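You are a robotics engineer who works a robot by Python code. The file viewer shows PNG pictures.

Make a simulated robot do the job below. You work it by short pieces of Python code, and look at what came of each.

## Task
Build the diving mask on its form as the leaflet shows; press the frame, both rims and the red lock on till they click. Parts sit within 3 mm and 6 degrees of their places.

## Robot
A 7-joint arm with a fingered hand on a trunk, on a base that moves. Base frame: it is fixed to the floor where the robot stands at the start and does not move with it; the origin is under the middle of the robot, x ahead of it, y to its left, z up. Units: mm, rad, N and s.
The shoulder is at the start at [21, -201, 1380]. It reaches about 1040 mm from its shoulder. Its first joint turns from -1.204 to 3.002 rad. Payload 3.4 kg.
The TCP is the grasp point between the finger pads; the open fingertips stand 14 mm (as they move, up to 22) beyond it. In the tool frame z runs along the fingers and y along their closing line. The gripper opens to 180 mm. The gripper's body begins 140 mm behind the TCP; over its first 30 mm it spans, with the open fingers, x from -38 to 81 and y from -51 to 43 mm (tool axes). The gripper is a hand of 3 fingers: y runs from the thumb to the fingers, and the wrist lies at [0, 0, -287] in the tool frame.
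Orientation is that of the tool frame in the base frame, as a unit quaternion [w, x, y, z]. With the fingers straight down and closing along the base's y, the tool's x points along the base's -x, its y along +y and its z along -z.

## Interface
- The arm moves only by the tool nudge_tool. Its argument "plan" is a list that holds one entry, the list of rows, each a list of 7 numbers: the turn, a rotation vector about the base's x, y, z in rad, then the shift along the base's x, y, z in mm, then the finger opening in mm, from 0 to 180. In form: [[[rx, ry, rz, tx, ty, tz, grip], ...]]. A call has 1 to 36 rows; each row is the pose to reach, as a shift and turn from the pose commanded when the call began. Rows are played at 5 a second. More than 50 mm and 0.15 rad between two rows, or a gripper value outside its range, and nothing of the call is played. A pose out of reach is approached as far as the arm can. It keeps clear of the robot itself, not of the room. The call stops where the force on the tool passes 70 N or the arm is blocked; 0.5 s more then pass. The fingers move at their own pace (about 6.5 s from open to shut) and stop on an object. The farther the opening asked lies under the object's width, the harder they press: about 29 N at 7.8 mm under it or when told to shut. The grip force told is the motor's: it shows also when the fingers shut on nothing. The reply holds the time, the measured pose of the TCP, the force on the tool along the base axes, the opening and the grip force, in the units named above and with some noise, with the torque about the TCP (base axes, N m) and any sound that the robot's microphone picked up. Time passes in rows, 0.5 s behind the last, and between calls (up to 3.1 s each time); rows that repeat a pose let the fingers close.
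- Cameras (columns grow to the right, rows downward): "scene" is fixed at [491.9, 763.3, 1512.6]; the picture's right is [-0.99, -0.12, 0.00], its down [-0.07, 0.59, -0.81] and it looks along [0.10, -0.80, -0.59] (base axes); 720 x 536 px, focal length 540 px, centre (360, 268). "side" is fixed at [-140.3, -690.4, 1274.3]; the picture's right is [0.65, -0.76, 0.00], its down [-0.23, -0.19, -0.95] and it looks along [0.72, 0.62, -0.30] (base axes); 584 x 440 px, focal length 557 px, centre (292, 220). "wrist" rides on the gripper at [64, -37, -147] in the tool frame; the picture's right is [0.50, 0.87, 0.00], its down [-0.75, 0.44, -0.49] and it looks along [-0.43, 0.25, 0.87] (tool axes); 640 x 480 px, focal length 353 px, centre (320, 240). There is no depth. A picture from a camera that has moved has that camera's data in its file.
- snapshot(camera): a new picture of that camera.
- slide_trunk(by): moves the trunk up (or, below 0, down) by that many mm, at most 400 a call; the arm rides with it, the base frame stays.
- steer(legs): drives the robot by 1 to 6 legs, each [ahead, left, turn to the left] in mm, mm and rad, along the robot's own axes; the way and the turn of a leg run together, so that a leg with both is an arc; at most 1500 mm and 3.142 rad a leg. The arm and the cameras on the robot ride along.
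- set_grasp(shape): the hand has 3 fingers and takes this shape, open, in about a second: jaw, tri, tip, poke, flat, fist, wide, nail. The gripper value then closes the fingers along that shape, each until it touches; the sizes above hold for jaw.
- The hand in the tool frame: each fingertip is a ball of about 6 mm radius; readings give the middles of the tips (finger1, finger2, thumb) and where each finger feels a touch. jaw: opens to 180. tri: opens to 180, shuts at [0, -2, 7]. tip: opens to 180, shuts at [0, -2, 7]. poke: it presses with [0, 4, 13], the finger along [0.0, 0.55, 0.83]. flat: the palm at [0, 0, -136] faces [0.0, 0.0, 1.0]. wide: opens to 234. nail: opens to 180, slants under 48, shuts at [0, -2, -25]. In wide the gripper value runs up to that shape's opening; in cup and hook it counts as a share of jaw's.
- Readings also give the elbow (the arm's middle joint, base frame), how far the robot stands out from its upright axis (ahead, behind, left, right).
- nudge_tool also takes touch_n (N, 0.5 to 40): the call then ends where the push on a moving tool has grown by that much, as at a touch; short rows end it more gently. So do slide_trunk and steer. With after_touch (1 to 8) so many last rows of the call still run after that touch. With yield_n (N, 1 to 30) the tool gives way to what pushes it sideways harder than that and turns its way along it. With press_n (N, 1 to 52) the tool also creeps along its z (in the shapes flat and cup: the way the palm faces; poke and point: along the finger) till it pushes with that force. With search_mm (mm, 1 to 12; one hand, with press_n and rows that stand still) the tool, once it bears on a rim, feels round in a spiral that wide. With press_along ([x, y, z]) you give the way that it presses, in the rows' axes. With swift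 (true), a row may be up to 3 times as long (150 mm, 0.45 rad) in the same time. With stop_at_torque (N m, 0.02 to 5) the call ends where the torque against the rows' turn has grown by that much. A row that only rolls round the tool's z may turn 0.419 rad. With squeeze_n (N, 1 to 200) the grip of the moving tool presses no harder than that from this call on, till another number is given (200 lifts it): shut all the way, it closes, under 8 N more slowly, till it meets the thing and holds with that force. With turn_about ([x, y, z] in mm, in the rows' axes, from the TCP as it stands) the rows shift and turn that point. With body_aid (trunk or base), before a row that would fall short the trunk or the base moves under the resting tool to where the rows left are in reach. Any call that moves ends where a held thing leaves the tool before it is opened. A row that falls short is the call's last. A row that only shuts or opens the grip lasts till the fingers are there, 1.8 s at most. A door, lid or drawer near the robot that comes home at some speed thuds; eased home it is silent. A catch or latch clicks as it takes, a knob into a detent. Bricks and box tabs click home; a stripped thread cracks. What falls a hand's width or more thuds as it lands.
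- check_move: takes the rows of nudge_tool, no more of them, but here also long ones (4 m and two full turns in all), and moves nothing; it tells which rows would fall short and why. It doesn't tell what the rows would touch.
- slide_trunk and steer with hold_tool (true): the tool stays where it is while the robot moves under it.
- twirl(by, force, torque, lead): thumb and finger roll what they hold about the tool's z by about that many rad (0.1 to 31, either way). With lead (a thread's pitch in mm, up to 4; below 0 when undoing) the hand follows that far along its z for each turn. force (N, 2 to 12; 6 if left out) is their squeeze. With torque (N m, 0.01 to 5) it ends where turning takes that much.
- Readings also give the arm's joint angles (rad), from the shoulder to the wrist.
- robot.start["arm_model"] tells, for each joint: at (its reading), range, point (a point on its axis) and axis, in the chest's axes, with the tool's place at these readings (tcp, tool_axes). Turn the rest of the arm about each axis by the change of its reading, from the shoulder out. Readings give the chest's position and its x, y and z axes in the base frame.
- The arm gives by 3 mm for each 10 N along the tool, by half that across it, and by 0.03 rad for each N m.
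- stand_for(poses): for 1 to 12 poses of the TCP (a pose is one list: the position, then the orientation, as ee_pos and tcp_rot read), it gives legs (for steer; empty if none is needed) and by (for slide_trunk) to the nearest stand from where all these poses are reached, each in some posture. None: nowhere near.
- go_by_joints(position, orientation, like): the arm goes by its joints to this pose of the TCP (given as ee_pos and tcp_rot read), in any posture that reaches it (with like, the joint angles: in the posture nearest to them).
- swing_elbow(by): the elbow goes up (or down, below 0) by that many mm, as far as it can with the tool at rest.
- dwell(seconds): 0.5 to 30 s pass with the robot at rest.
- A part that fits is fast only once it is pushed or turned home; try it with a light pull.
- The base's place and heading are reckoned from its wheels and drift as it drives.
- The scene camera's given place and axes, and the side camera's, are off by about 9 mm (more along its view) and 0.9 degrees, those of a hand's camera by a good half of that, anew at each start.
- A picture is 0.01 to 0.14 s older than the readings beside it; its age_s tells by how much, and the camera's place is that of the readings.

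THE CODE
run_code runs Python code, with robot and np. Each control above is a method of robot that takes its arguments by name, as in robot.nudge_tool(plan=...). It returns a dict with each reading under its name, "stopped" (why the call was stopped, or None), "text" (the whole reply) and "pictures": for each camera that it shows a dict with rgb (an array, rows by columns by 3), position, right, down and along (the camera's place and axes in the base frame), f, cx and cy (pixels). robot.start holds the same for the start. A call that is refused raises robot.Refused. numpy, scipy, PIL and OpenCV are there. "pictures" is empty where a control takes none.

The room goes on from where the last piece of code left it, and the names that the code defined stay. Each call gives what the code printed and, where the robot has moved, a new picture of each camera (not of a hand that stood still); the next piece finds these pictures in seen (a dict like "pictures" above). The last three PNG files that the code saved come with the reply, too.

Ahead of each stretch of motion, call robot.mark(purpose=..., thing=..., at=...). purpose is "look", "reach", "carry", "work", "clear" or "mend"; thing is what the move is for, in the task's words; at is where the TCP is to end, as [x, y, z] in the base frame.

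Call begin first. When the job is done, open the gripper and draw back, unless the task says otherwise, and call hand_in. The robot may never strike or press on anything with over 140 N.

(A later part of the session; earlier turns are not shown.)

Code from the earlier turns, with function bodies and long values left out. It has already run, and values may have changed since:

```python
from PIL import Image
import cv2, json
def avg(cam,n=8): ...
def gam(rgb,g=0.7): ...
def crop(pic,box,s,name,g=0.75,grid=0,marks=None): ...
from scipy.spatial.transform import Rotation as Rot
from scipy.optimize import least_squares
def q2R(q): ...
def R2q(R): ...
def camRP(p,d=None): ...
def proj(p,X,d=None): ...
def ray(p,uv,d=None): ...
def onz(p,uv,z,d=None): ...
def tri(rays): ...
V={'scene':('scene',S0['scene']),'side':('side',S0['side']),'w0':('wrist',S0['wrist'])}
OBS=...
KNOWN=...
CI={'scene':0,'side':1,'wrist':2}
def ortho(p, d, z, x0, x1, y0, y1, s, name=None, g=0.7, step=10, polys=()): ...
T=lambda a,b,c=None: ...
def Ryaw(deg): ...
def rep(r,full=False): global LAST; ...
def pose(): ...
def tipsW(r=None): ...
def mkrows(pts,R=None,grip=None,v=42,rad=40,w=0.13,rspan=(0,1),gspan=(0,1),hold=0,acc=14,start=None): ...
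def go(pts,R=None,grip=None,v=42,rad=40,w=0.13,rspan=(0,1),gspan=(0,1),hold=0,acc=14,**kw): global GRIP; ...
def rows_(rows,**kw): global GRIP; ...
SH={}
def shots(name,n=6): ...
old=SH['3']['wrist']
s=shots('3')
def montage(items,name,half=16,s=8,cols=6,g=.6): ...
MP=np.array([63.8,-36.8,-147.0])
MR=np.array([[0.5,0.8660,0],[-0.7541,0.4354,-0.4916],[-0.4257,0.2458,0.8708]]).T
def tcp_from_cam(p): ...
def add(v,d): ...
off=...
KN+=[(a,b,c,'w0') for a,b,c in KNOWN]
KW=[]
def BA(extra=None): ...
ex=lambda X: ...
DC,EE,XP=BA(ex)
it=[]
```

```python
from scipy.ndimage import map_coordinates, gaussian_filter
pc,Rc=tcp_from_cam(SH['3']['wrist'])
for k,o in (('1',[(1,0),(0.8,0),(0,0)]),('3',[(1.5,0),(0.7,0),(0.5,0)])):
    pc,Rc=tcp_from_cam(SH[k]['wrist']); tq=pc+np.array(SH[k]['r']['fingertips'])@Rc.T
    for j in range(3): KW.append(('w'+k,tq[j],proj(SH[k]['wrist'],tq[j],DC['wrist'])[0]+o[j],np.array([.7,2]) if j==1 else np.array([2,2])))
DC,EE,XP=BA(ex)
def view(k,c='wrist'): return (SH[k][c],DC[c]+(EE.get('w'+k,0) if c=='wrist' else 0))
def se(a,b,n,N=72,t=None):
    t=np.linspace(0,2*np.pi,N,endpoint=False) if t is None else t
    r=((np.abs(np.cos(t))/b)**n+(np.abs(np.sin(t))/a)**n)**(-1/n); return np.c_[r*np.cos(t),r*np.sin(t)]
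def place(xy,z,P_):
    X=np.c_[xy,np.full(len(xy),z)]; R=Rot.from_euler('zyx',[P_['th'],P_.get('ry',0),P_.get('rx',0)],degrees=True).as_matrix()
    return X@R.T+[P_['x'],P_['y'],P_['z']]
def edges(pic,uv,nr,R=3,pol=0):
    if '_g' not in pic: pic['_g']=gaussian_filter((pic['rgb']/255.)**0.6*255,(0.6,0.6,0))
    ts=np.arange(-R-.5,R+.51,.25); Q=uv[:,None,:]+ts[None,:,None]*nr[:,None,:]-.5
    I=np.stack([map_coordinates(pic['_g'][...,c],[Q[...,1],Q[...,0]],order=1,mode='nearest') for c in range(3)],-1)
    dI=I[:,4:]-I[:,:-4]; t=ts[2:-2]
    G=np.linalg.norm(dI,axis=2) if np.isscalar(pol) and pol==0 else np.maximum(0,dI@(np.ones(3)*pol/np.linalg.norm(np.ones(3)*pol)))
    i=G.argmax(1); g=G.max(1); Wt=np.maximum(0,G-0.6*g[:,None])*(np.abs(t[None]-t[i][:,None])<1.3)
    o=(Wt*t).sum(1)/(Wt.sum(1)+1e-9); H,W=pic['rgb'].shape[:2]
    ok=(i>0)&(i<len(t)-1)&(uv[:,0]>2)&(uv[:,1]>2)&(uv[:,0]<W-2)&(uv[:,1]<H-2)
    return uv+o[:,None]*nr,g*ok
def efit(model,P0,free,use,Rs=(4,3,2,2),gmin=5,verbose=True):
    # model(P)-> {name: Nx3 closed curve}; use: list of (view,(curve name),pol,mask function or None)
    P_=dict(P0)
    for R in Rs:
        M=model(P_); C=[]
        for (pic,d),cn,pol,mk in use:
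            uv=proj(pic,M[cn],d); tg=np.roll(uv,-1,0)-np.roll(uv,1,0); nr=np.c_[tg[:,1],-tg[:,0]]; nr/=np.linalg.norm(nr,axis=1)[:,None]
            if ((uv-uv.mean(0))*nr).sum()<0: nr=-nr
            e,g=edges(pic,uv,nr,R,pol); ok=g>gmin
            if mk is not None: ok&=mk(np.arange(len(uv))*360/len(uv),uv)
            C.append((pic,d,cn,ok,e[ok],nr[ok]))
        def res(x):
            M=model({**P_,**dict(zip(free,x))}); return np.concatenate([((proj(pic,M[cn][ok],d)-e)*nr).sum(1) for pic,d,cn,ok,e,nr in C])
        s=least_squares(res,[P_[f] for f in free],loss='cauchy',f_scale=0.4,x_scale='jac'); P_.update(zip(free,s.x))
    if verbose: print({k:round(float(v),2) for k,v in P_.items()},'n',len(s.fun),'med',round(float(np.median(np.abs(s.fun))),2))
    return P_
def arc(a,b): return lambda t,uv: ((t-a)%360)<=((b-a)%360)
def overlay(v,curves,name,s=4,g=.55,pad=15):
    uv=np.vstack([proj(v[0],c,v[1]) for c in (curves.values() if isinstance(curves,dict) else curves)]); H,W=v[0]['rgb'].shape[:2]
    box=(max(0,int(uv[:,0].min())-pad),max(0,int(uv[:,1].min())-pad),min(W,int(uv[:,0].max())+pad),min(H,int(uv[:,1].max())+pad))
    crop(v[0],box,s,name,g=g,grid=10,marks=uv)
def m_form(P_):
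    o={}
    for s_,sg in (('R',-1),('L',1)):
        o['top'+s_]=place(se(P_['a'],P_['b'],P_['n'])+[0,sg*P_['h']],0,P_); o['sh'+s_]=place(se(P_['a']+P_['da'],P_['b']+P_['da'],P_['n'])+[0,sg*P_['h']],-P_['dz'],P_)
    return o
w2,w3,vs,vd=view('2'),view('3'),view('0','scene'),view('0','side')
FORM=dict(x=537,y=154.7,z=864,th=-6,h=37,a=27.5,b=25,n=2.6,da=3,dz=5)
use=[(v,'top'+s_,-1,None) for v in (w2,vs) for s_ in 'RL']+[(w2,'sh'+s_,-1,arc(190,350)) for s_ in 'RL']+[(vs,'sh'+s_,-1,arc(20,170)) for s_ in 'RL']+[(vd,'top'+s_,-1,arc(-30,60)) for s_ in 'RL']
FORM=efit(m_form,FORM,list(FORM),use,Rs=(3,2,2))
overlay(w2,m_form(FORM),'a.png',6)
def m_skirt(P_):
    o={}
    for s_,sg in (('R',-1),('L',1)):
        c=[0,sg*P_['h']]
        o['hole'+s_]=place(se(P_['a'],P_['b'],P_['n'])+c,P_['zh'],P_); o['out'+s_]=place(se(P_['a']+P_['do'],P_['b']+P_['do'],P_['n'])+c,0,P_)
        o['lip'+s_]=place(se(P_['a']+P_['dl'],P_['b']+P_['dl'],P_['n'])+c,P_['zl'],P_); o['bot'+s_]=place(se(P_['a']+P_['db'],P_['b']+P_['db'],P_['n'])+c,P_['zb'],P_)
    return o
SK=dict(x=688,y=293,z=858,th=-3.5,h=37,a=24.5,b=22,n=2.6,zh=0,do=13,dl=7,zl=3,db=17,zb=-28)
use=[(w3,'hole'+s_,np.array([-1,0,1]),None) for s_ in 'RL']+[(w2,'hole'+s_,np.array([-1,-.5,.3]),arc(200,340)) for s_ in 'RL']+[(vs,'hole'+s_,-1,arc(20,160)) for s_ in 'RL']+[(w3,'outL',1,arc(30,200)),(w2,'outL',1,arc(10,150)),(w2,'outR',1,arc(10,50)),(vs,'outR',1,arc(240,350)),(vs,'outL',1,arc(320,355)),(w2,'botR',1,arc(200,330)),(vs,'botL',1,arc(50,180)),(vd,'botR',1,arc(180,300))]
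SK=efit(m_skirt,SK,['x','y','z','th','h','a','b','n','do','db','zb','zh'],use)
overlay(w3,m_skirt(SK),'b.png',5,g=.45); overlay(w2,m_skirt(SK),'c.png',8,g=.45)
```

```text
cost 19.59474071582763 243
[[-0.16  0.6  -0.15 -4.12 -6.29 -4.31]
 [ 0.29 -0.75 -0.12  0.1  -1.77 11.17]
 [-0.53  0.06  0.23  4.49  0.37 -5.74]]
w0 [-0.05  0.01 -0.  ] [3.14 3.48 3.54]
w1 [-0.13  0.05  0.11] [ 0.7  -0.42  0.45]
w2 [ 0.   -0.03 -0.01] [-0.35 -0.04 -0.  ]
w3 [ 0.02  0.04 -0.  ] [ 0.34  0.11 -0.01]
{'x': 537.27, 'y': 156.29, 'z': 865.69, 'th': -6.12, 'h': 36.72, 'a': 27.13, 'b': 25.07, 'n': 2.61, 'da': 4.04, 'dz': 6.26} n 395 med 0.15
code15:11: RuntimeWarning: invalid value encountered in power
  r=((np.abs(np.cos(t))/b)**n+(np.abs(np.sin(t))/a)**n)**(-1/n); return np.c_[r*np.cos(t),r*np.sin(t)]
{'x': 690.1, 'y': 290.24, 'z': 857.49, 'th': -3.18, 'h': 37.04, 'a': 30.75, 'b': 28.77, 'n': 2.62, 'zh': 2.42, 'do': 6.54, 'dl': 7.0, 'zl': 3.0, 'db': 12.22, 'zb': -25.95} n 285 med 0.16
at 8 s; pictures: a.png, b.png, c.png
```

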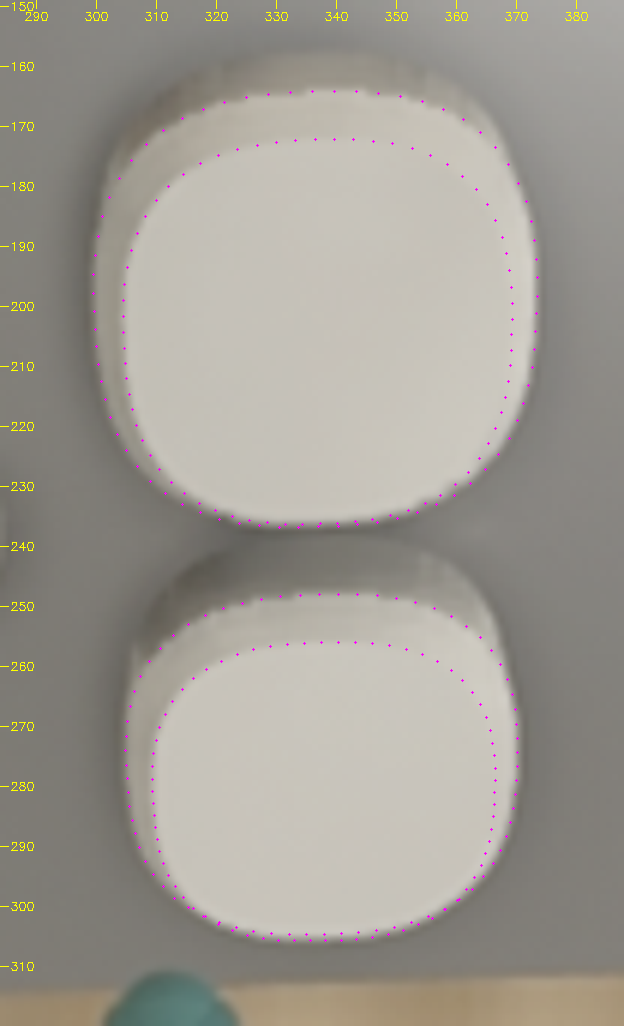

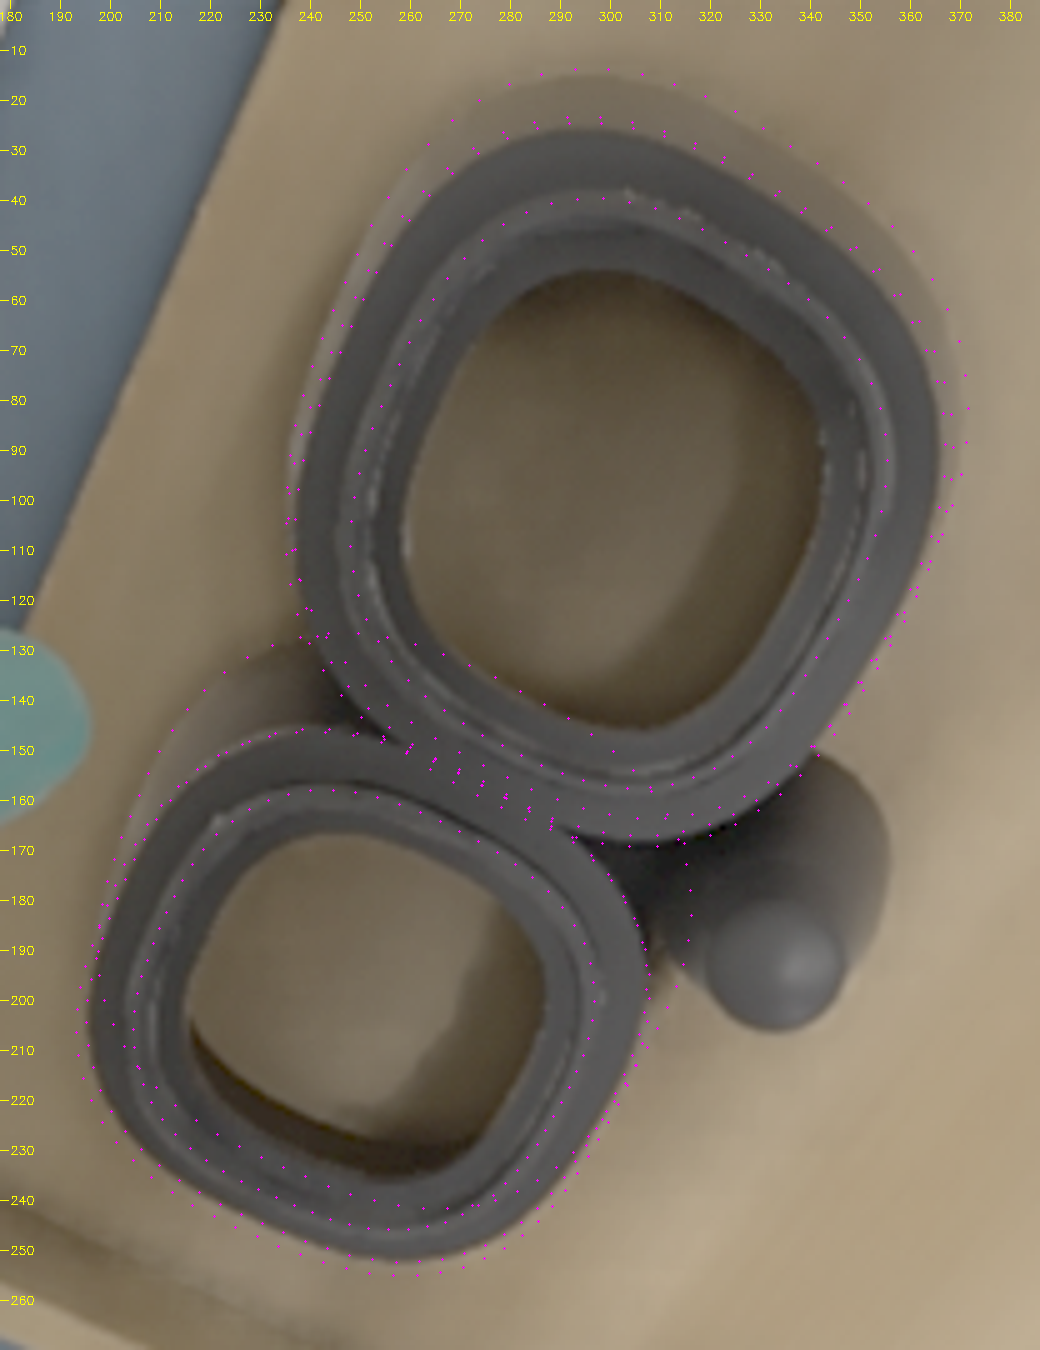

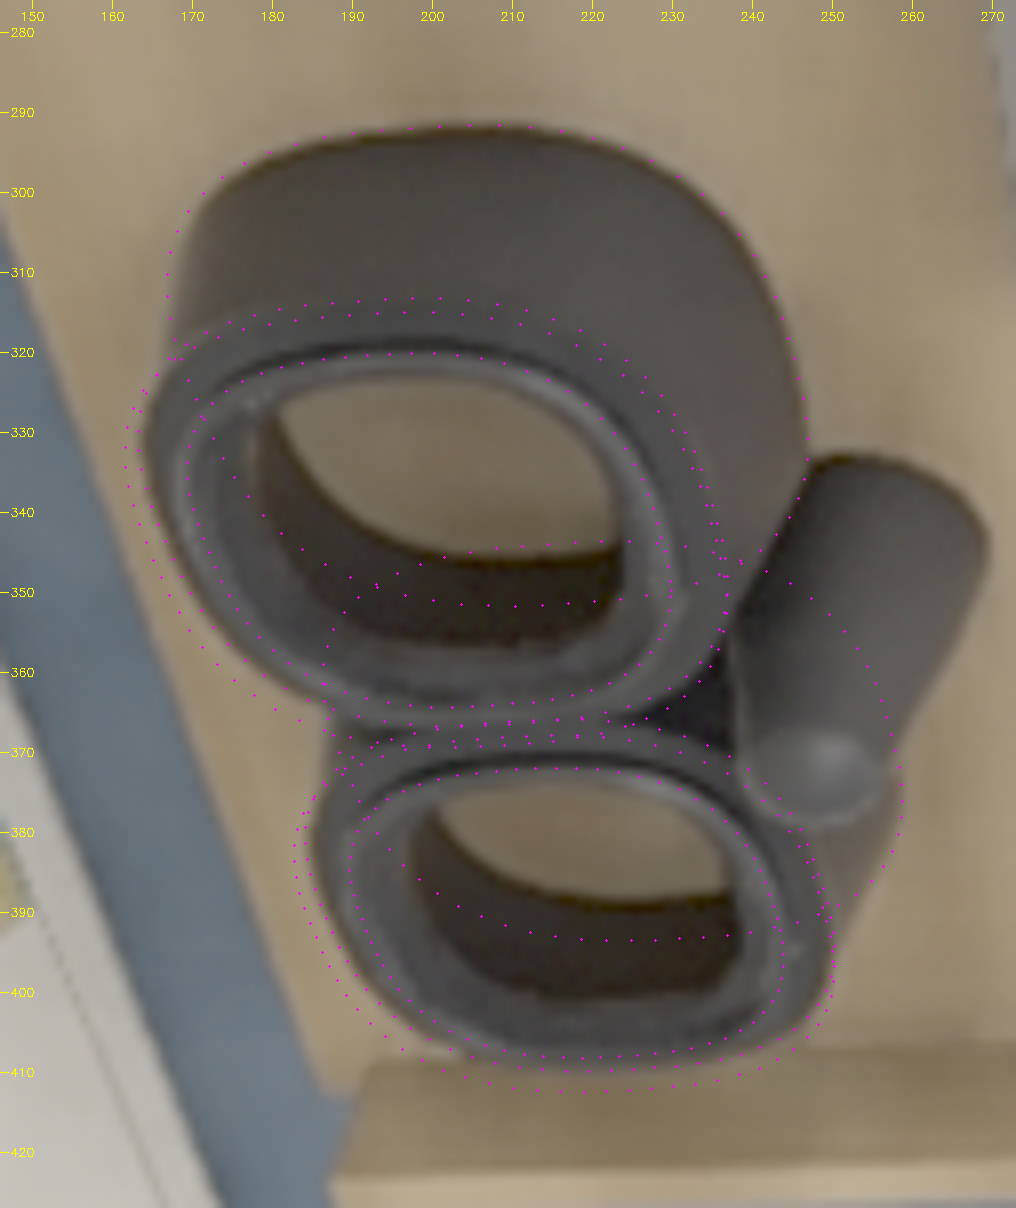

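```python
SK.update(a=24.5,b=22.5,do=12.8,db=18.5,dl=6.3,zl=2.4,zh=-1)
use=[(w3,'hole'+s_,np.array([-1,0,1]),None) for s_ in 'RL']+[(w3,'outL',np.array([1,.5,0]),arc(-50,200)),(w3,'outR',np.array([1,0,-1]),arc(160,30)),(w2,'outL',1,arc(10,150)),(w2,'outR',1,arc(10,50)),(vs,'outR',1,arc(240,350)),(vs,'outL',1,arc(320,355)),(w2,'botR',1,arc(200,330)),(vs,'botL',1,arc(50,180)),(vd,'botR',1,arc(180,300))]
SK=efit(m_skirt,SK,['x','y','z','th','h','a','b','n','do','db','zb','zh'],use,Rs=(3,2,2),gmin=3)
def pose():
    return tcp_from_cam(robot.snapshot(camera='wrist')['pictures']['wrist'])
def yaw_of(R): return np.degrees(np.arctan2(-R[0,1],R[1,1]))
def show():
    p,R=pose(); print('cam-tcp',p,'yaw',round(yaw_of(R),2),'z-axis',np.round(R[:,2],4).tolist())
show()
g=place(np.array([[-18.5,0]]),0,SK)[0]; g[2]=852; print(g)
assert np.linalg.norm(g[:2]-[671.6,291.3])<1.5
robot.mark(purpose='reach',thing='mask skirt',at=g.tolist())
go([g+[0,0,40],g],Ryaw(90+SK['th']),v=22,acc=8); show()
r=rows_([[0,0,0,0,0,0,70]]*3,squeeze_n=10); show()
```

```text
{'x': 690.22, 'y': 290.63, 'z': 857.66, 'th': -3.08, 'h': 36.88, 'a': 24.73, 'b': 22.77, 'n': 2.56, 'zh': -1.03, 'do': 12.38, 'dl': 6.3, 'zl': 2.4, 'db': 18.16, 'zb': -26.7} n 365 med 0.2
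cam-tcp [664.98 289.05 926.24] yaw 86.03 z-axis [-0.0063, -0.001, -1.0]
[671.74 291.63 852.  ]
rows 6 stopped None
clock: 9.6 | ee_pos: [670.6, 293.0, 851.9] | tcp_rot: [0.003, -0.689, 0.725, -0.001] | wrist_force: [0.4, 0.3, -0.6] | wrist_torque: [0.03, -0.01, -0.04] | finger_gap: 125.3 | gripper_force: 0.0 | fingertips: [[58.9, 34.0, 8.7], [-58.6, 34.2, 8.1], [0.8, -68.0, 8.1]] | joint angles: [1.136, 0.026, -1.541, 1.086, 1.166, -1.382, -1.993] | joints allow a turn about the tool's z of: [5.411, -1.047]
cam-tcp [672.09 293.32 851.79] yaw 87.06 z-axis [0.0039, 0.0049, -1.0]
stopped None
clock: 11.6 | ee_pos: [670.2, 293.3, 852.2] | tcp_rot: [0.002, -0.689, 0.725, 0.0] | wrist_force: [0.8, 0.0, 0.2] | mean force: [-0.11, 0.14, 0.23] | wrist_torque: [0.02, 0.07, -0.03] | finger_gap: 74.6 | gripper_force: 10.0 | fingertips: [[30.6, 20.3, 5.9], [-34.3, 24.5, 6.9], [-0.2, -46.9, 7.2]] | touch: [[31.1, 18.4, 9.8], [-34.1, 20.8, 9.7], [-0.8, -44.9, 8.0]] | joint angles: [1.136, 0.024, -1.539, 1.084, 1.168, -1.382, -1.993] | joints allow a turn about the tool's z of: [5.411, -1.047]
cam-tcp [671.68 293.68 852.1 ] yaw 86.98 z-axis [0.0025, 0.0043, -1.0]
at 12 s; pictures: scene, wrist, side
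```

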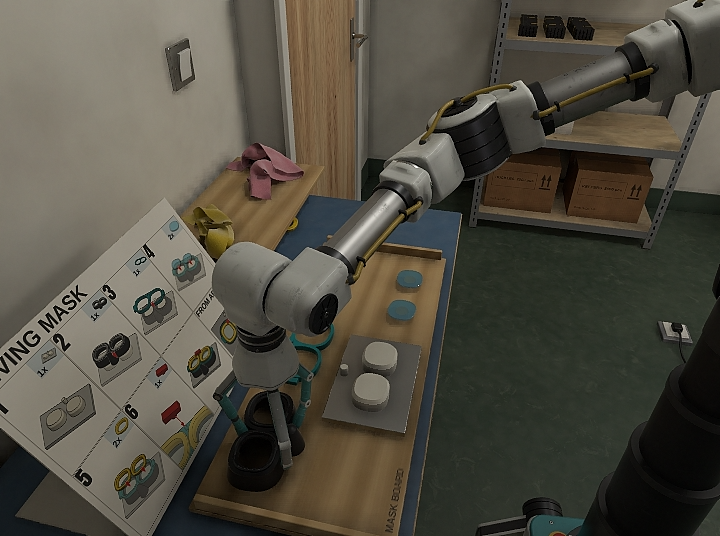

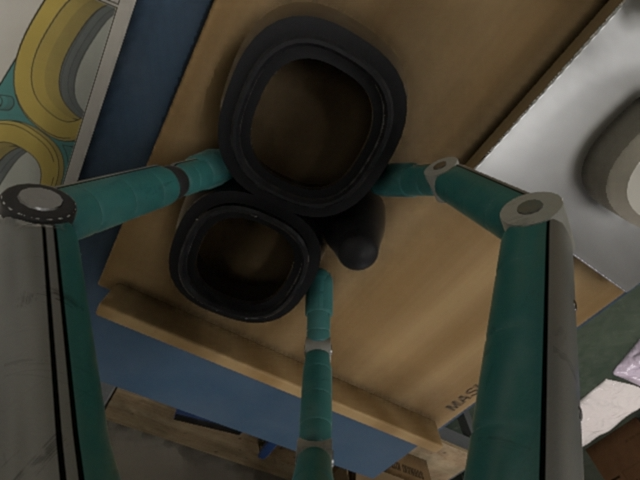

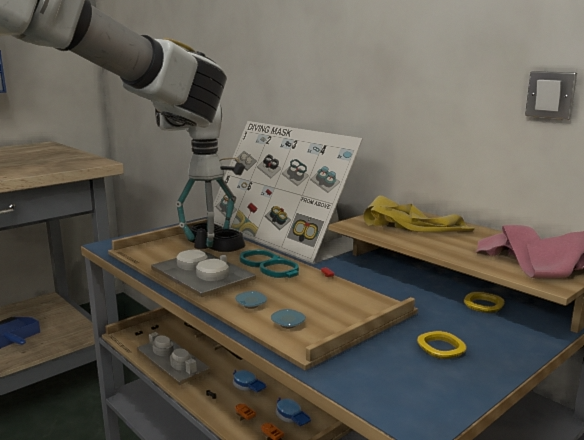

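```python
s=shots('4'); w4=view('4')
def use_sk(w): return [(w,'holeR',np.array([-1,0,1]),None),(w,'holeL',np.array([-1,0,1]),arc(170,10)),(w,'outL',np.array([1,.5,0]),arc(-50,170)),(w,'outR',np.array([1,0,-1]),arc(190,20))]
SK4=efit(m_skirt,{**SK,'x':SK['x']+1},['x','y','th'],use_sk(w4),Rs=(8,6,4,2),gmin=3)
SK4b=efit(m_skirt,SK4,['x','y','z','th','rx','ry'][:4],use_sk(w4),Rs=(3,2),gmin=3)
SK4c=efit(m_skirt,{**SK4,'rx':0,'ry':0},['x','y','z','th','rx','ry'],use_sk(w4),Rs=(3,2),gmin=3)
overlay(w4,{k:v for k,v in m_skirt(SK4b).items() if k[:3] in('hol','out')},'a.png',4,g=.45)
```

```text
{'x': 690.91, 'y': 291.75, 'z': 857.66, 'th': -0.53, 'h': 36.88, 'a': 24.73, 'b': 22.77, 'n': 2.56, 'zh': -1.03, 'do': 12.38, 'dl': 6.3, 'zl': 2.4, 'db': 18.16, 'zb': -26.7} n 165 med 0.43
{'x': 690.85, 'y': 291.4, 'z': 858.5, 'th': -0.59, 'h': 36.88, 'a': 24.73, 'b': 22.77, 'n': 2.56, 'zh': -1.03, 'do': 12.38, 'dl': 6.3, 'zl': 2.4, 'db': 18.16, 'zb': -26.7} n 173 med 0.27
{'x': 690.83, 'y': 291.42, 'z': 859.06, 'th': -0.59, 'h': 36.88, 'a': 24.73, 'b': 22.77, 'n': 2.56, 'zh': -1.03, 'do': 12.38, 'dl': 6.3, 'zl': 2.4, 'db': 18.16, 'zb': -26.7, 'rx': -0.56, 'ry': -0.15} n 175 med 0.23
at 12 s; pictures: a.png
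```

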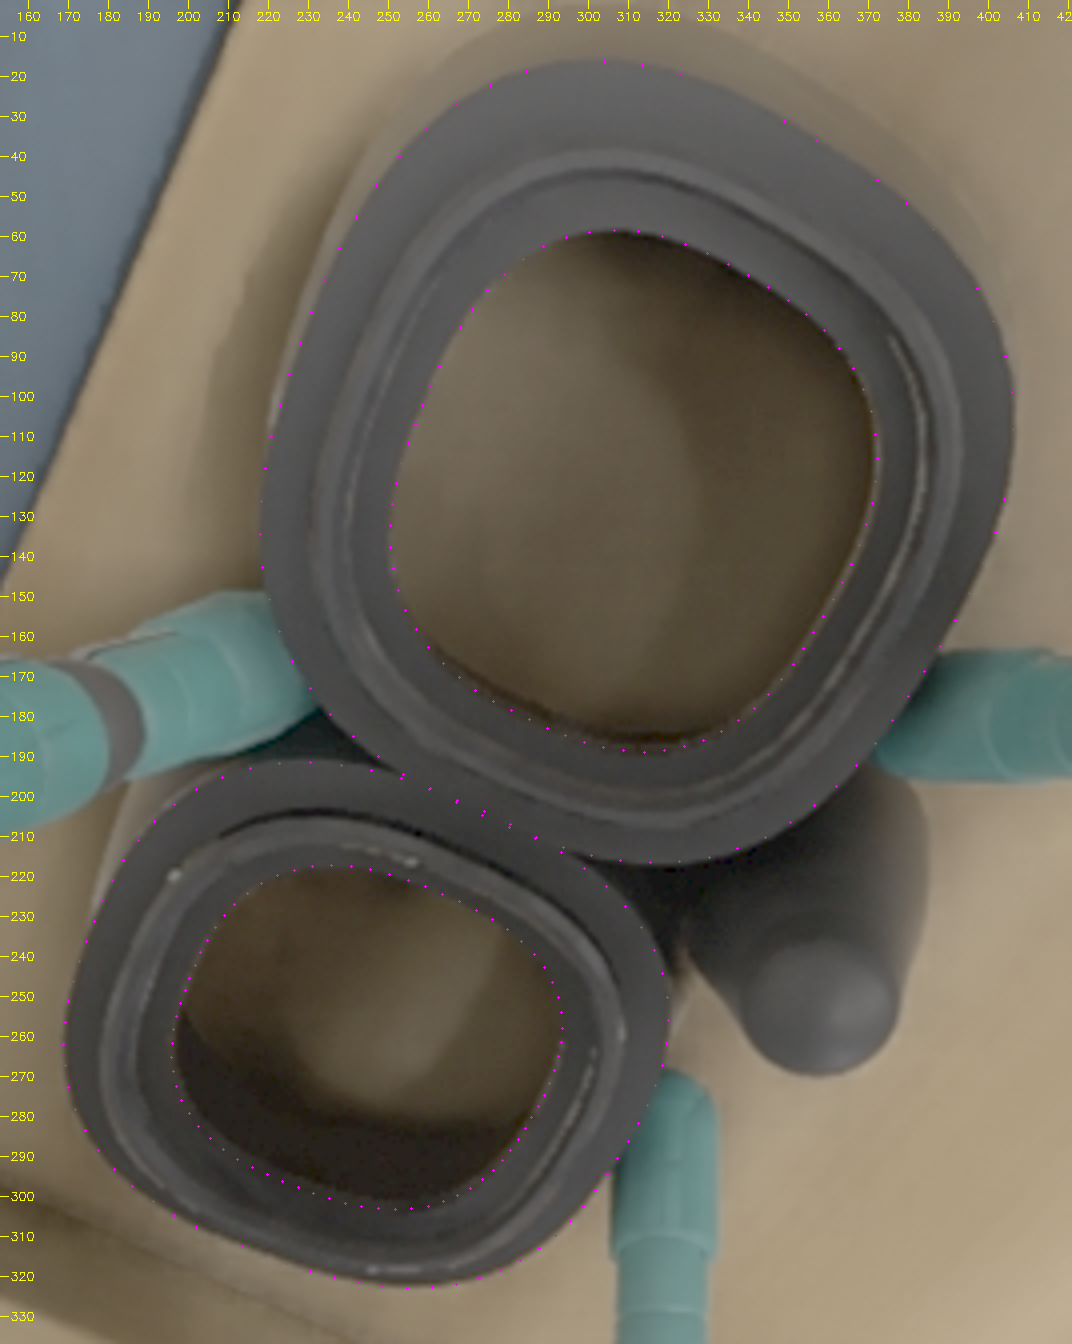

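```python
def PR(P_): return np.array([P_['x'],P_['y'],P_['z']],float),Rot.from_euler('zyx',[P_['th'],P_.get('ry',0),P_.get('rx',0)],degrees=True).as_matrix()
def tool_for(Pnow,Ptar,tp=None):
    p,R=tp or pose(); a,A=PR(Pnow); b,B=PR(Ptar); D=B@A.T; return b+D@(p-a),D@R
tar=dict(x=FORM['x'],y=FORM['y'],z=869.3,th=FORM['th'])
pt,Rt=tool_for(SK4b,tar); p,R=pose(); print(pt,yaw_of(Rt))
robot.mark(purpose='carry',thing='mask skirt',at=pt.tolist())
go([p+[0,0,68],pt+[0,0,58],pt+[0,0,34]],Rt,v=30,acc=9,rad=28,rspan=(.2,.8),hold=2); show()
s=shots('5'); w5=view('5')
def moved(P_,k0,k1):
    p0,R0=tcp_from_cam(SH[k0]['wrist']); p1,R1=tcp_from_cam(SH[k1]['wrist']); a,A=PR(P_); D=R1@R0.T; b=p1+D@(a-p0); e=Rot.from_matrix(D@A).as_euler('zyx',degrees=True)
    return {**P_,'x':b[0],'y':b[1],'z':b[2],'th':e[0],'ry':e[1],'rx':e[2]}
S_=moved(SK4c,'4','5'); print({k:round(S_[k],2) for k in('x','y','z','th','rx','ry')})
crop(s['wrist'],(140,0,500,360),3.5,'a.png',g=.5,grid=20)
```

```text
[518.41 160.41 862.89] 81.45471685269915
rows 15 stopped None
clock: 14.7 | ee_pos: [516.9, 160.3, 898.0] | tcp_rot: [0.0, -0.652, 0.758, 0.001] | wrist_force: [0.4, -0.7, -0.2] | mean force: [0.02, 0.25, -0.96] | wrist_torque: [0.01, 0.0, 0.0] | finger_gap: 74.0 | gripper_force: 10.1 | fingertips: [[29.3, 19.9, 6.3], [-34.1, 22.7, 7.5], [-0.2, -47.1, 6.7]] | touch: [[30.2, 15.9, 9.3], [-35.6, 19.8, 10.1], [0.0, -46.0, 7.7]] | joint angles: [1.075, 0.571, -1.545, 1.998, 1.087, -1.524, -1.552] | joints allow a turn about the tool's z of: [4.887, -1.571]
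cam-tcp [517.62 160.82 896.53] yaw 81.32 z-axis [0.0005, 0.0007, -1.0]
{'x': np.float64(536.47), 'y': np.float64(156.71), 'z': np.float64(903.47), 'th': np.float64(-6.25), 'rx': np.float64(-0.77), 'ry': np.float64(0.05)}
at 15 s; pictures: scene, wrist, side, a.png
```

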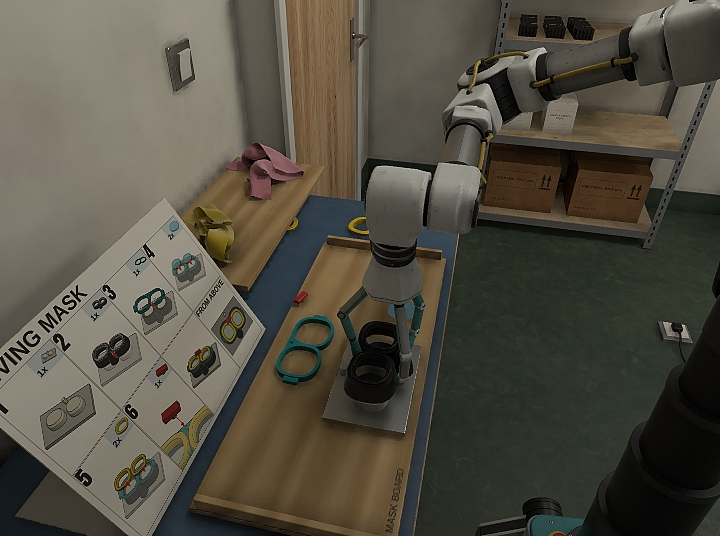

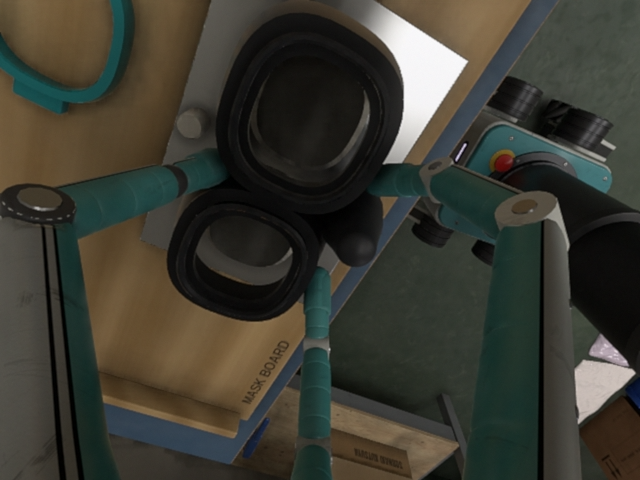

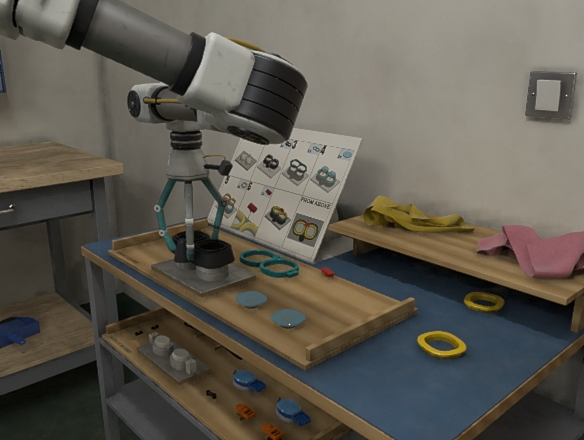

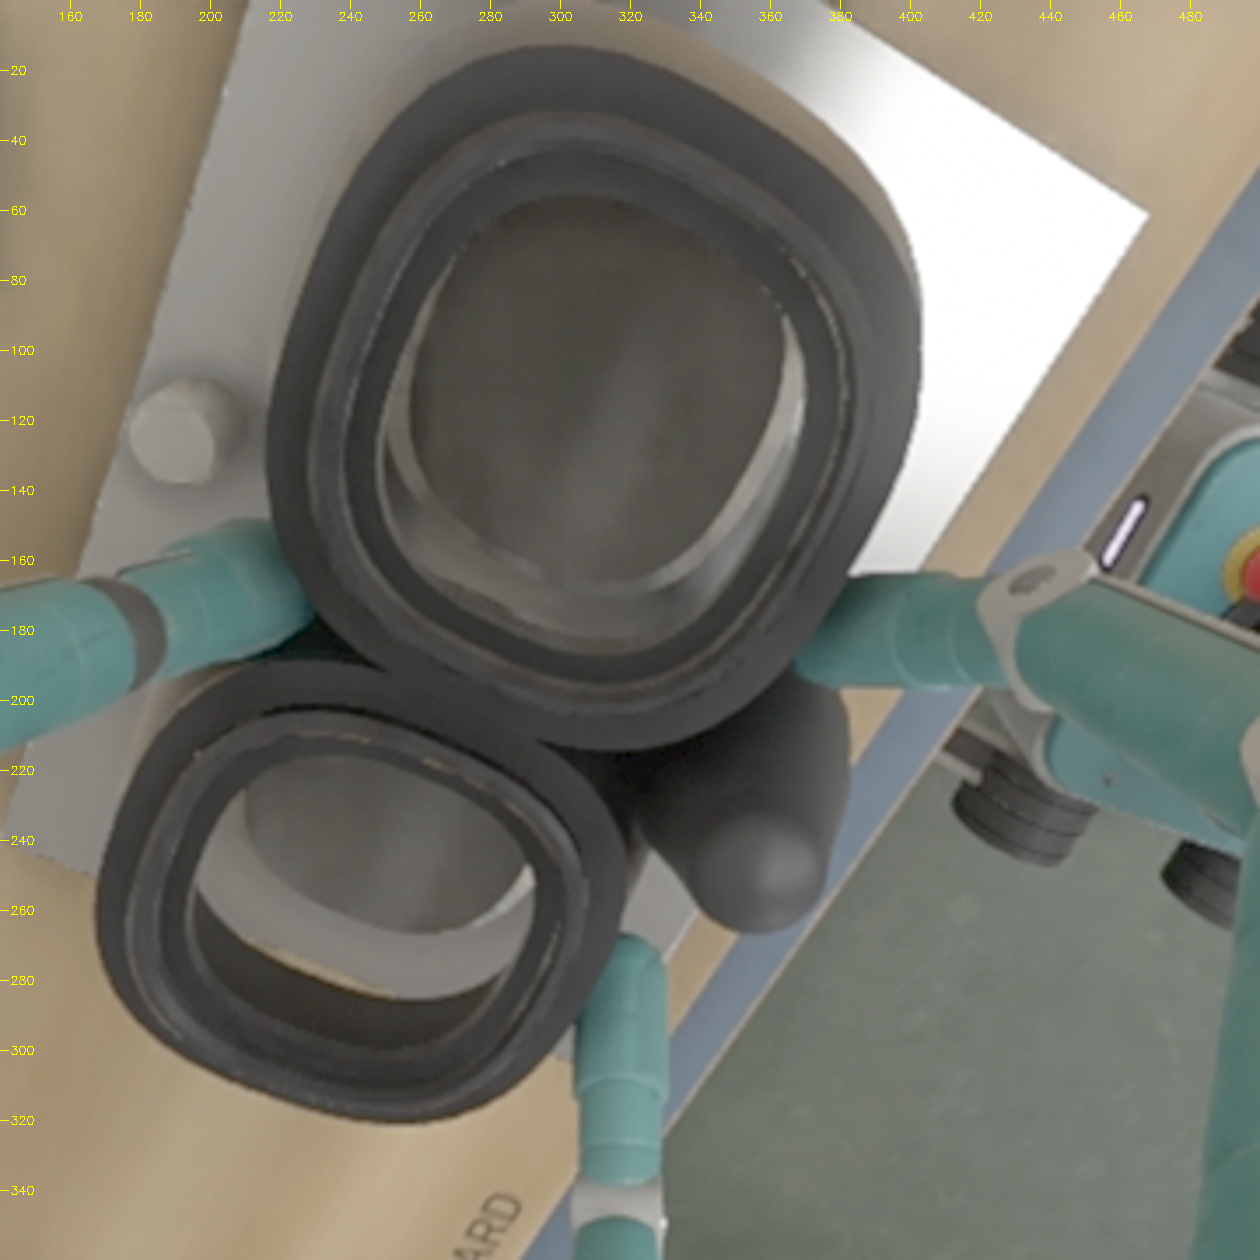

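```python
print(onz(*[w5[0],(468.3,61.1),XP['pB'][2],w5[1]]),XP['pB']); print(onz(w5[0],(189.4,125.3),XP['peg'][2],w5[1]),XP['peg'])
F5=efit(m_form,FORM,['x','y','th'],[(w5,'topR',1,arc(-20,200)),(w5,'topL',1,arc(-30,20)),(w5,'topL',1,arc(150,170)),(w5,'shL',1,arc(50,120))],Rs=(3,2),gmin=3)
u5=[(w5,'holeR',-1,arc(-20,200)),(w5,'holeL',-1,arc(170,10)),(w5,'outL',np.array([1,.5,0]),arc(-50,130)),(w5,'outR',np.array([1,.3,-.5]),arc(190,20))]
SK5=efit(m_skirt,S_,['x','y','z','th','rx','ry'],u5,Rs=(5,4,2,2),gmin=3)
SK5b=efit(m_skirt,{**S_,'rx':0,'ry':0},['x','y','z','th'],u5,Rs=(5,4,2,2),gmin=3)
overlay(w5,[v for k,v in m_skirt(SK5).items() if k[:3] in('hol','out')]+[m_form(F5)['topR'],m_form(F5)['topL']],'a.png',4,g=.45)
```

```text
[463.97  70.38 841.68] [463.37  69.3  841.68]
[589.87 150.32 858.45] [589.63 150.43 858.45]
{'x': 537.5, 'y': 155.99, 'z': 865.69, 'th': -6.88, 'h': 36.72, 'a': 27.13, 'b': 25.07, 'n': 2.61, 'da': 4.04, 'dz': 6.26} n 59 med 0.27
{'x': 537.62, 'y': 156.15, 'z': 903.04, 'th': -5.94, 'h': 36.88, 'a': 24.73, 'b': 22.77, 'n': 2.56, 'zh': -1.03, 'do': 12.38, 'dl': 6.3, 'zl': 2.4, 'db': 18.16, 'zb': -26.7, 'rx': -0.37, 'ry': -0.43} n 159 med 0.27
{'x': 537.62, 'y': 156.12, 'z': 902.84, 'th': -5.96, 'h': 36.88, 'a': 24.73, 'b': 22.77, 'n': 2.56, 'zh': -1.03, 'do': 12.38, 'dl': 6.3, 'zl': 2.4, 'db': 18.16, 'zb': -26.7, 'rx': 0.0, 'ry': 0.0} n 160 med 0.31
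at 15 s; pictures: a.png
```

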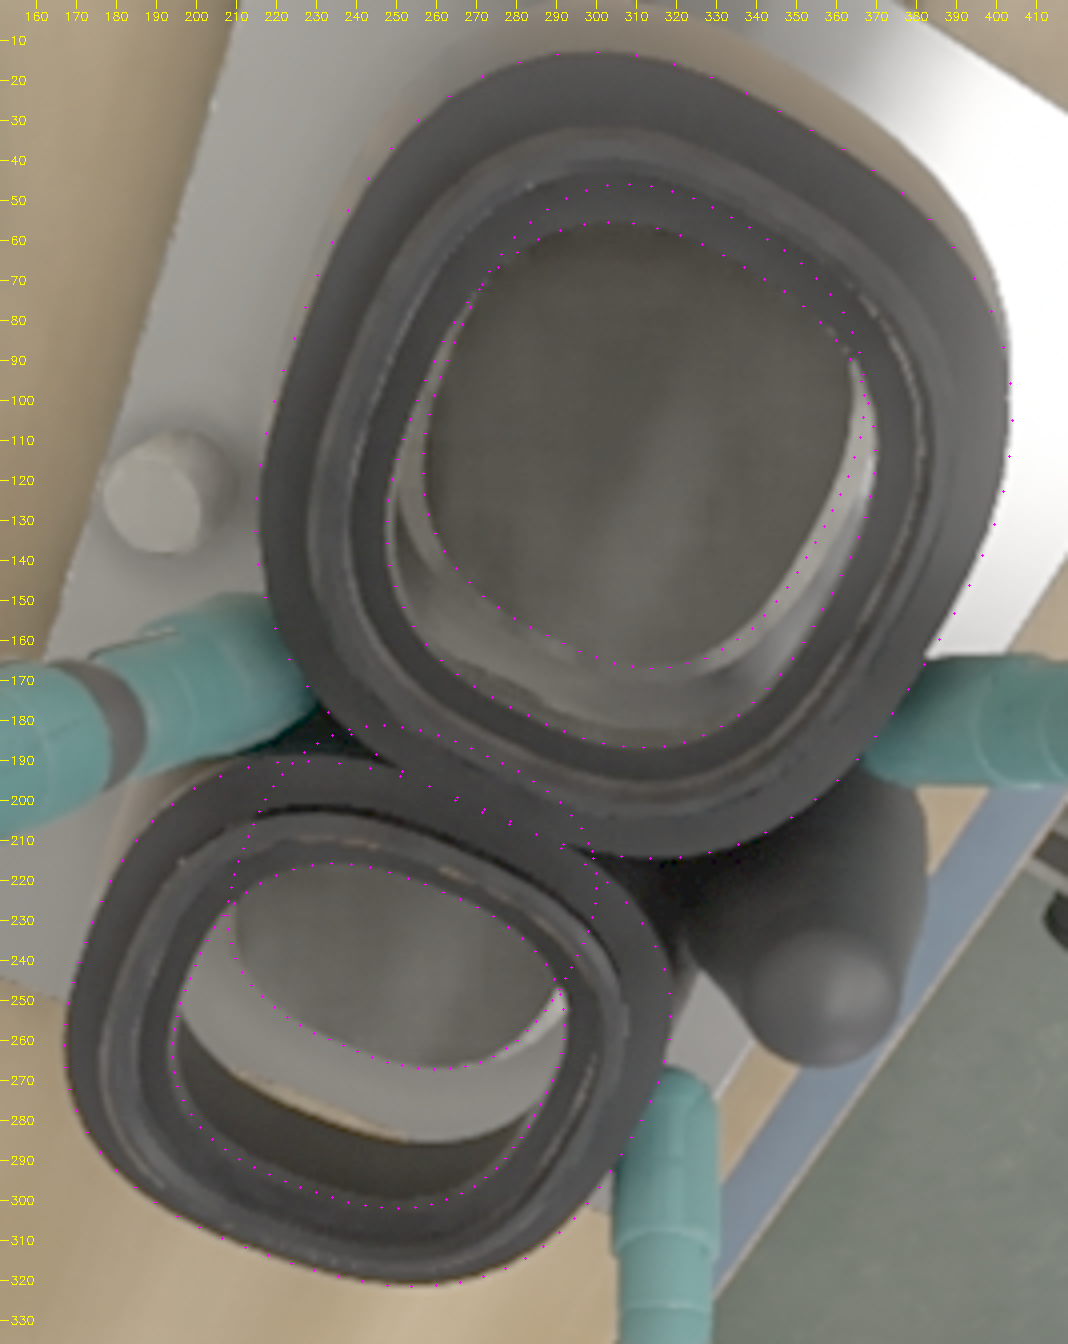

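```python
r=rows_([[0,0,-0.003,0.1,0.1,-d,70] for d in (5,10,15,20,25,29,32,34,35.5,37,38)],touch_n=6); show()
```

```text
stopped stopped in row 11: the force on the tool changed by as much as was asked; the commanded pose now lies on the row's line, as far along as the tool got
clock: 17.3 | ee_pos: [516.8, 160.8, 864.8] | tcp_rot: [-0.001, -0.652, 0.759, 0.0] | wrist_force: [-3.2, -0.3, 0.3] | wrist_torque: [-0.06, -0.01, -0.06] | finger_gap: 74.6 | gripper_force: 10.5 | fingertips: [[30.0, 18.8, 5.8], [-34.1, 22.7, 7.5], [-0.2, -47.1, 6.7]] | touch: [[30.6, 16.1, 10.3], [-35.9, 19.3, 10.7], [-1.2, -46.2, 8.0]] | joint angles: [1.035, 0.555, -1.574, 1.941, 1.038, -1.478, -1.571] | joints allow a turn about the tool's z of: [5.061, -1.571] | stopped in row 11: the force on the tool changed by as much as was asked; the commanded pose now lies on the row's line, as far along as the tool got
cam-tcp [516.74 160.45 863.15] yaw 81.31 z-axis [-0.0015, 0.0001, -1.0]
at 17 s; pictures: scene, wrist, side
```

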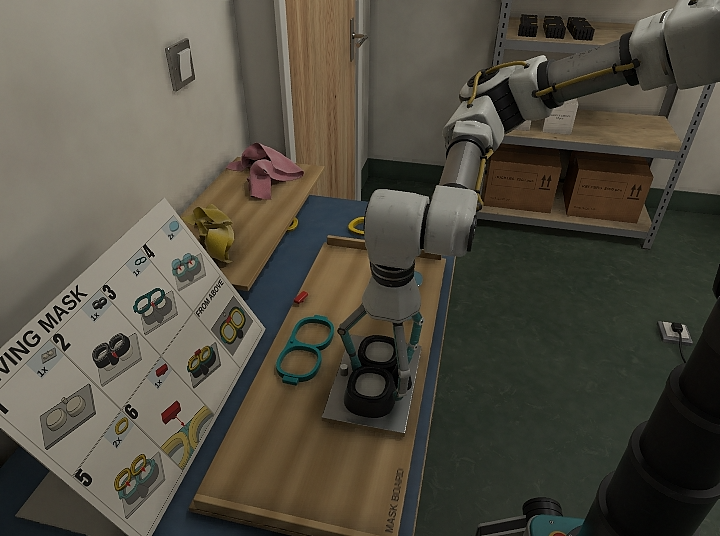

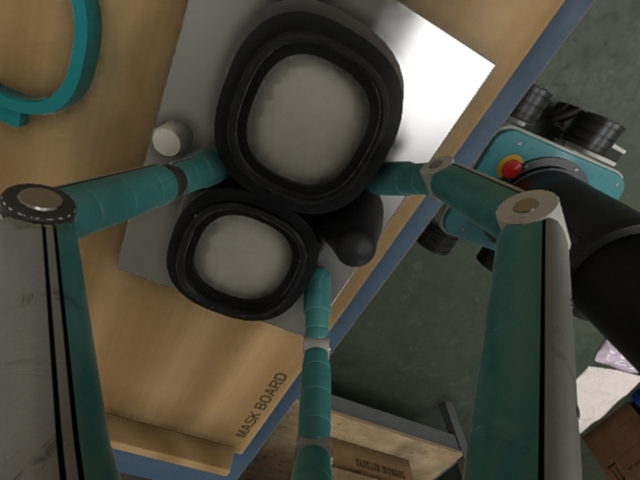

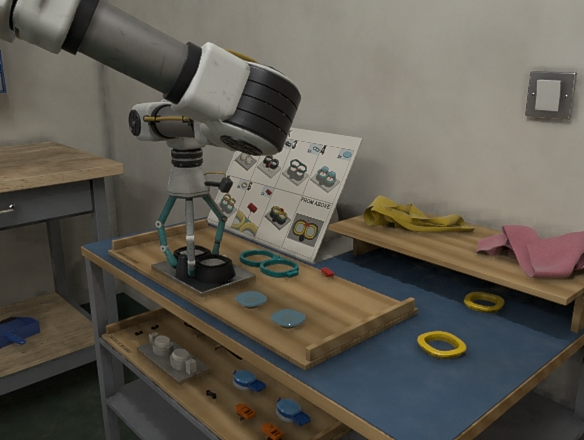

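```python
s=shots('6'); w6=view('6'); w1=view('1')
def m_frame(P_):
    o={}
    for s_,sg in (('R',-1),('L',1)):
        c=[0,sg*P_['h']]
        o['it'+s_]=place(se(P_['a'],P_['b'],P_['n'])+c,0,P_); o['ib'+s_]=place(se(P_['a']+P_['di'],P_['b']+P_['di'],P_['n'])+c,-P_['H'],P_)
        o['ot'+s_]=place(se(P_['a']+P_['w'],P_['b']+P_['w'],P_['n'])+c,-0.5,P_); o['ob'+s_]=place(se(P_['a']+P_['w'],P_['b']+P_['w'],P_['n'])+c,-P_['H'],P_)
    return o
def facing(v,curve,sign,m=0.03,extra=None):
    # where the outward wall normal of a closed curve faces (sign=1) the camera or faces away (-1)
    c=camRP(*v)[1]; tg=np.roll(curve,-1,0)-np.roll(curve,1,0); n=np.c_[tg[:,1],-tg[:,0],0*tg[:,0]]; n/=np.linalg.norm(n,axis=1)[:,None]
    d=c-curve; d/=np.linalg.norm(d,axis=1)[:,None]; ok=sign*(n*d).sum(1)>m
    return (lambda t,uv: ok&extra(t,uv)) if extra else (lambda t,uv: ok)
TE=np.array([-1,0.2,0.6])
def use_fr(v,P_,inner=True,outer=True):
    M=m_frame(P_); u=[]
    for s_ in 'RL':
        okk=(lambda t,uv:(arc(0,60)(t,uv)|arc(120,225)(t,uv))) if s_=='L' else (lambda t,uv:(arc(300,359)(t,uv)|arc(135,240)(t,uv)))
        if inner: u+=[(v,'it'+s_,TE,facing(v,M['it'+s_],1)),(v,'ib'+s_,TE,facing(v,M['ib'+s_],-1))]
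        if outer: u+=[(v,'ot'+s_,-TE,facing(v,M['ot'+s_],-1,extra=okk)),(v,'ob'+s_,-TE,facing(v,M['ob'+s_],1,extra=okk))]
    return u
FR=dict(x=664.5,y=92.5,z=842,th=-8,h=36.9,a=32,b=30,n=2.6,w=6,H=10.5,di=0)
FR=efit(m_frame,FR,['x','y','th'],sum([use_fr(v,FR) for v in (w2,vs,vd)],[]),Rs=(4,3))
FR=efit(m_frame,FR,list(FR),sum([use_fr(v,FR) for v in (w2,vs,vd,w5,w6)],[]),Rs=(3,2,2))
overlay(w2,m_frame(FR),'a.png',5)
```

```text
{'x': 665.38, 'y': 91.99, 'z': 842.0, 'th': -8.39, 'h': 36.9, 'a': 32.0, 'b': 30.0, 'n': 2.6, 'w': 6.0, 'H': 10.5, 'di': 0.0} n 579 med 0.65
{'x': 665.59, 'y': 92.49, 'z': 840.15, 'th': -7.92, 'h': 36.77, 'a': 32.63, 'b': 30.77, 'n': 2.55, 'w': 6.14, 'H': 7.94, 'di': 0.06} n 640 med 0.21
at 17 s; pictures: a.png
```

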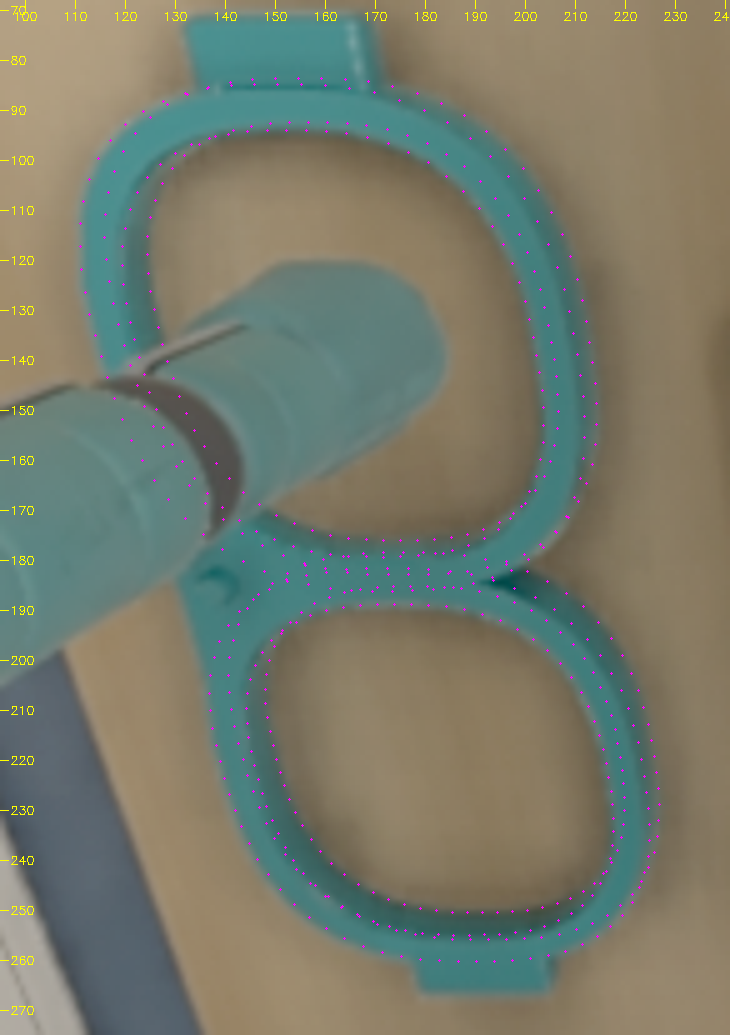

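```python
p,R=pose()
robot.mark(purpose='clear',thing='mask skirt',at=(p+[0,0,55]).tolist())
r=rows_([[0,0,0,0,0,0,98]])
g=place(np.array([[-8,0]]),0,FR)[0]; g[2]=846; print(g)
robot.mark(purpose='reach',thing='frame',at=g.tolist())
go([p+[0,0,62],g+[0,0,76],g+[0,0,26]],Ryaw(90+FR['th']),grip=130,v=32,acc=10,rad=28,gspan=(.15,.6),hold=1); show()
s=shots('7'); w7=view('7')
FR7=efit(m_frame,FR,['x','y','th'],use_fr(w7,FR),Rs=(4,3,2))
FR7=efit(m_frame,FR7,['x','y','z','th','a','b','w','n'],use_fr(w7,FR7),Rs=(3,2))
overlay(w7,m_frame(FR7),'a.png',4)
```

```text
stopped None
clock: 18.7 | ee_pos: [517.1, 160.3, 864.7] | tcp_rot: [0.0, -0.652, 0.758, 0.0] | wrist_force: [-0.7, 0.1, -0.2] | mean force: [-1.3, -0.07, 0.75] | wrist_torque: [0.0, -0.02, -0.01] | finger_gap: 102.3 | gripper_force: 0.2 | fingertips: [[47.7, 28.1, 7.6], [-48.4, 28.4, 6.9], [0.1, -59.1, 7.1]] | joint angles: [1.035, 0.559, -1.574, 1.944, 1.035, -1.475, -1.573] | joints allow a turn about the tool's z of: [5.061, -1.571]
[657.66  93.6  846.  ]
rows 12 stopped None
clock: 21.4 | ee_pos: [656.9, 92.5, 871.4] | tcp_rot: [0.002, -0.656, 0.755, 0.002] | wrist_force: [0.0, 0.1, 0.0] | wrist_torque: [-0.01, 0.01, -0.02] | finger_gap: 131.0 | gripper_force: 0.1 | fingertips: [[60.8, 35.2, 8.0], [-61.7, 35.4, 8.2], [0.0, -71.2, 7.2]] | joint angles: [1.121, 0.511, -1.487, 1.518, 1.182, -1.41, -1.972] | joints allow a turn about the tool's z of: [5.934, -1.047]
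cam-tcp [656.45  92.3  870.95] yaw 82.03 z-axis [-0.0003, 0.0049, -1.0]
{'x': 665.58, 'y': 92.13, 'z': 840.15, 'th': -7.96, 'h': 36.77, 'a': 32.63, 'b': 30.77, 'n': 2.55, 'w': 6.14, 'H': 7.94, 'di': 0.06} n 152 med 0.35
{'x': 665.3, 'y': 92.29, 'z': 839.86, 'th': -8.24, 'h': 36.77, 'a': 32.58, 'b': 30.79, 'n': 2.56, 'w': 5.74, 'H': 7.94, 'di': 0.06} n 160 med 0.23
at 21 s; pictures: scene, wrist, side, a.png
```

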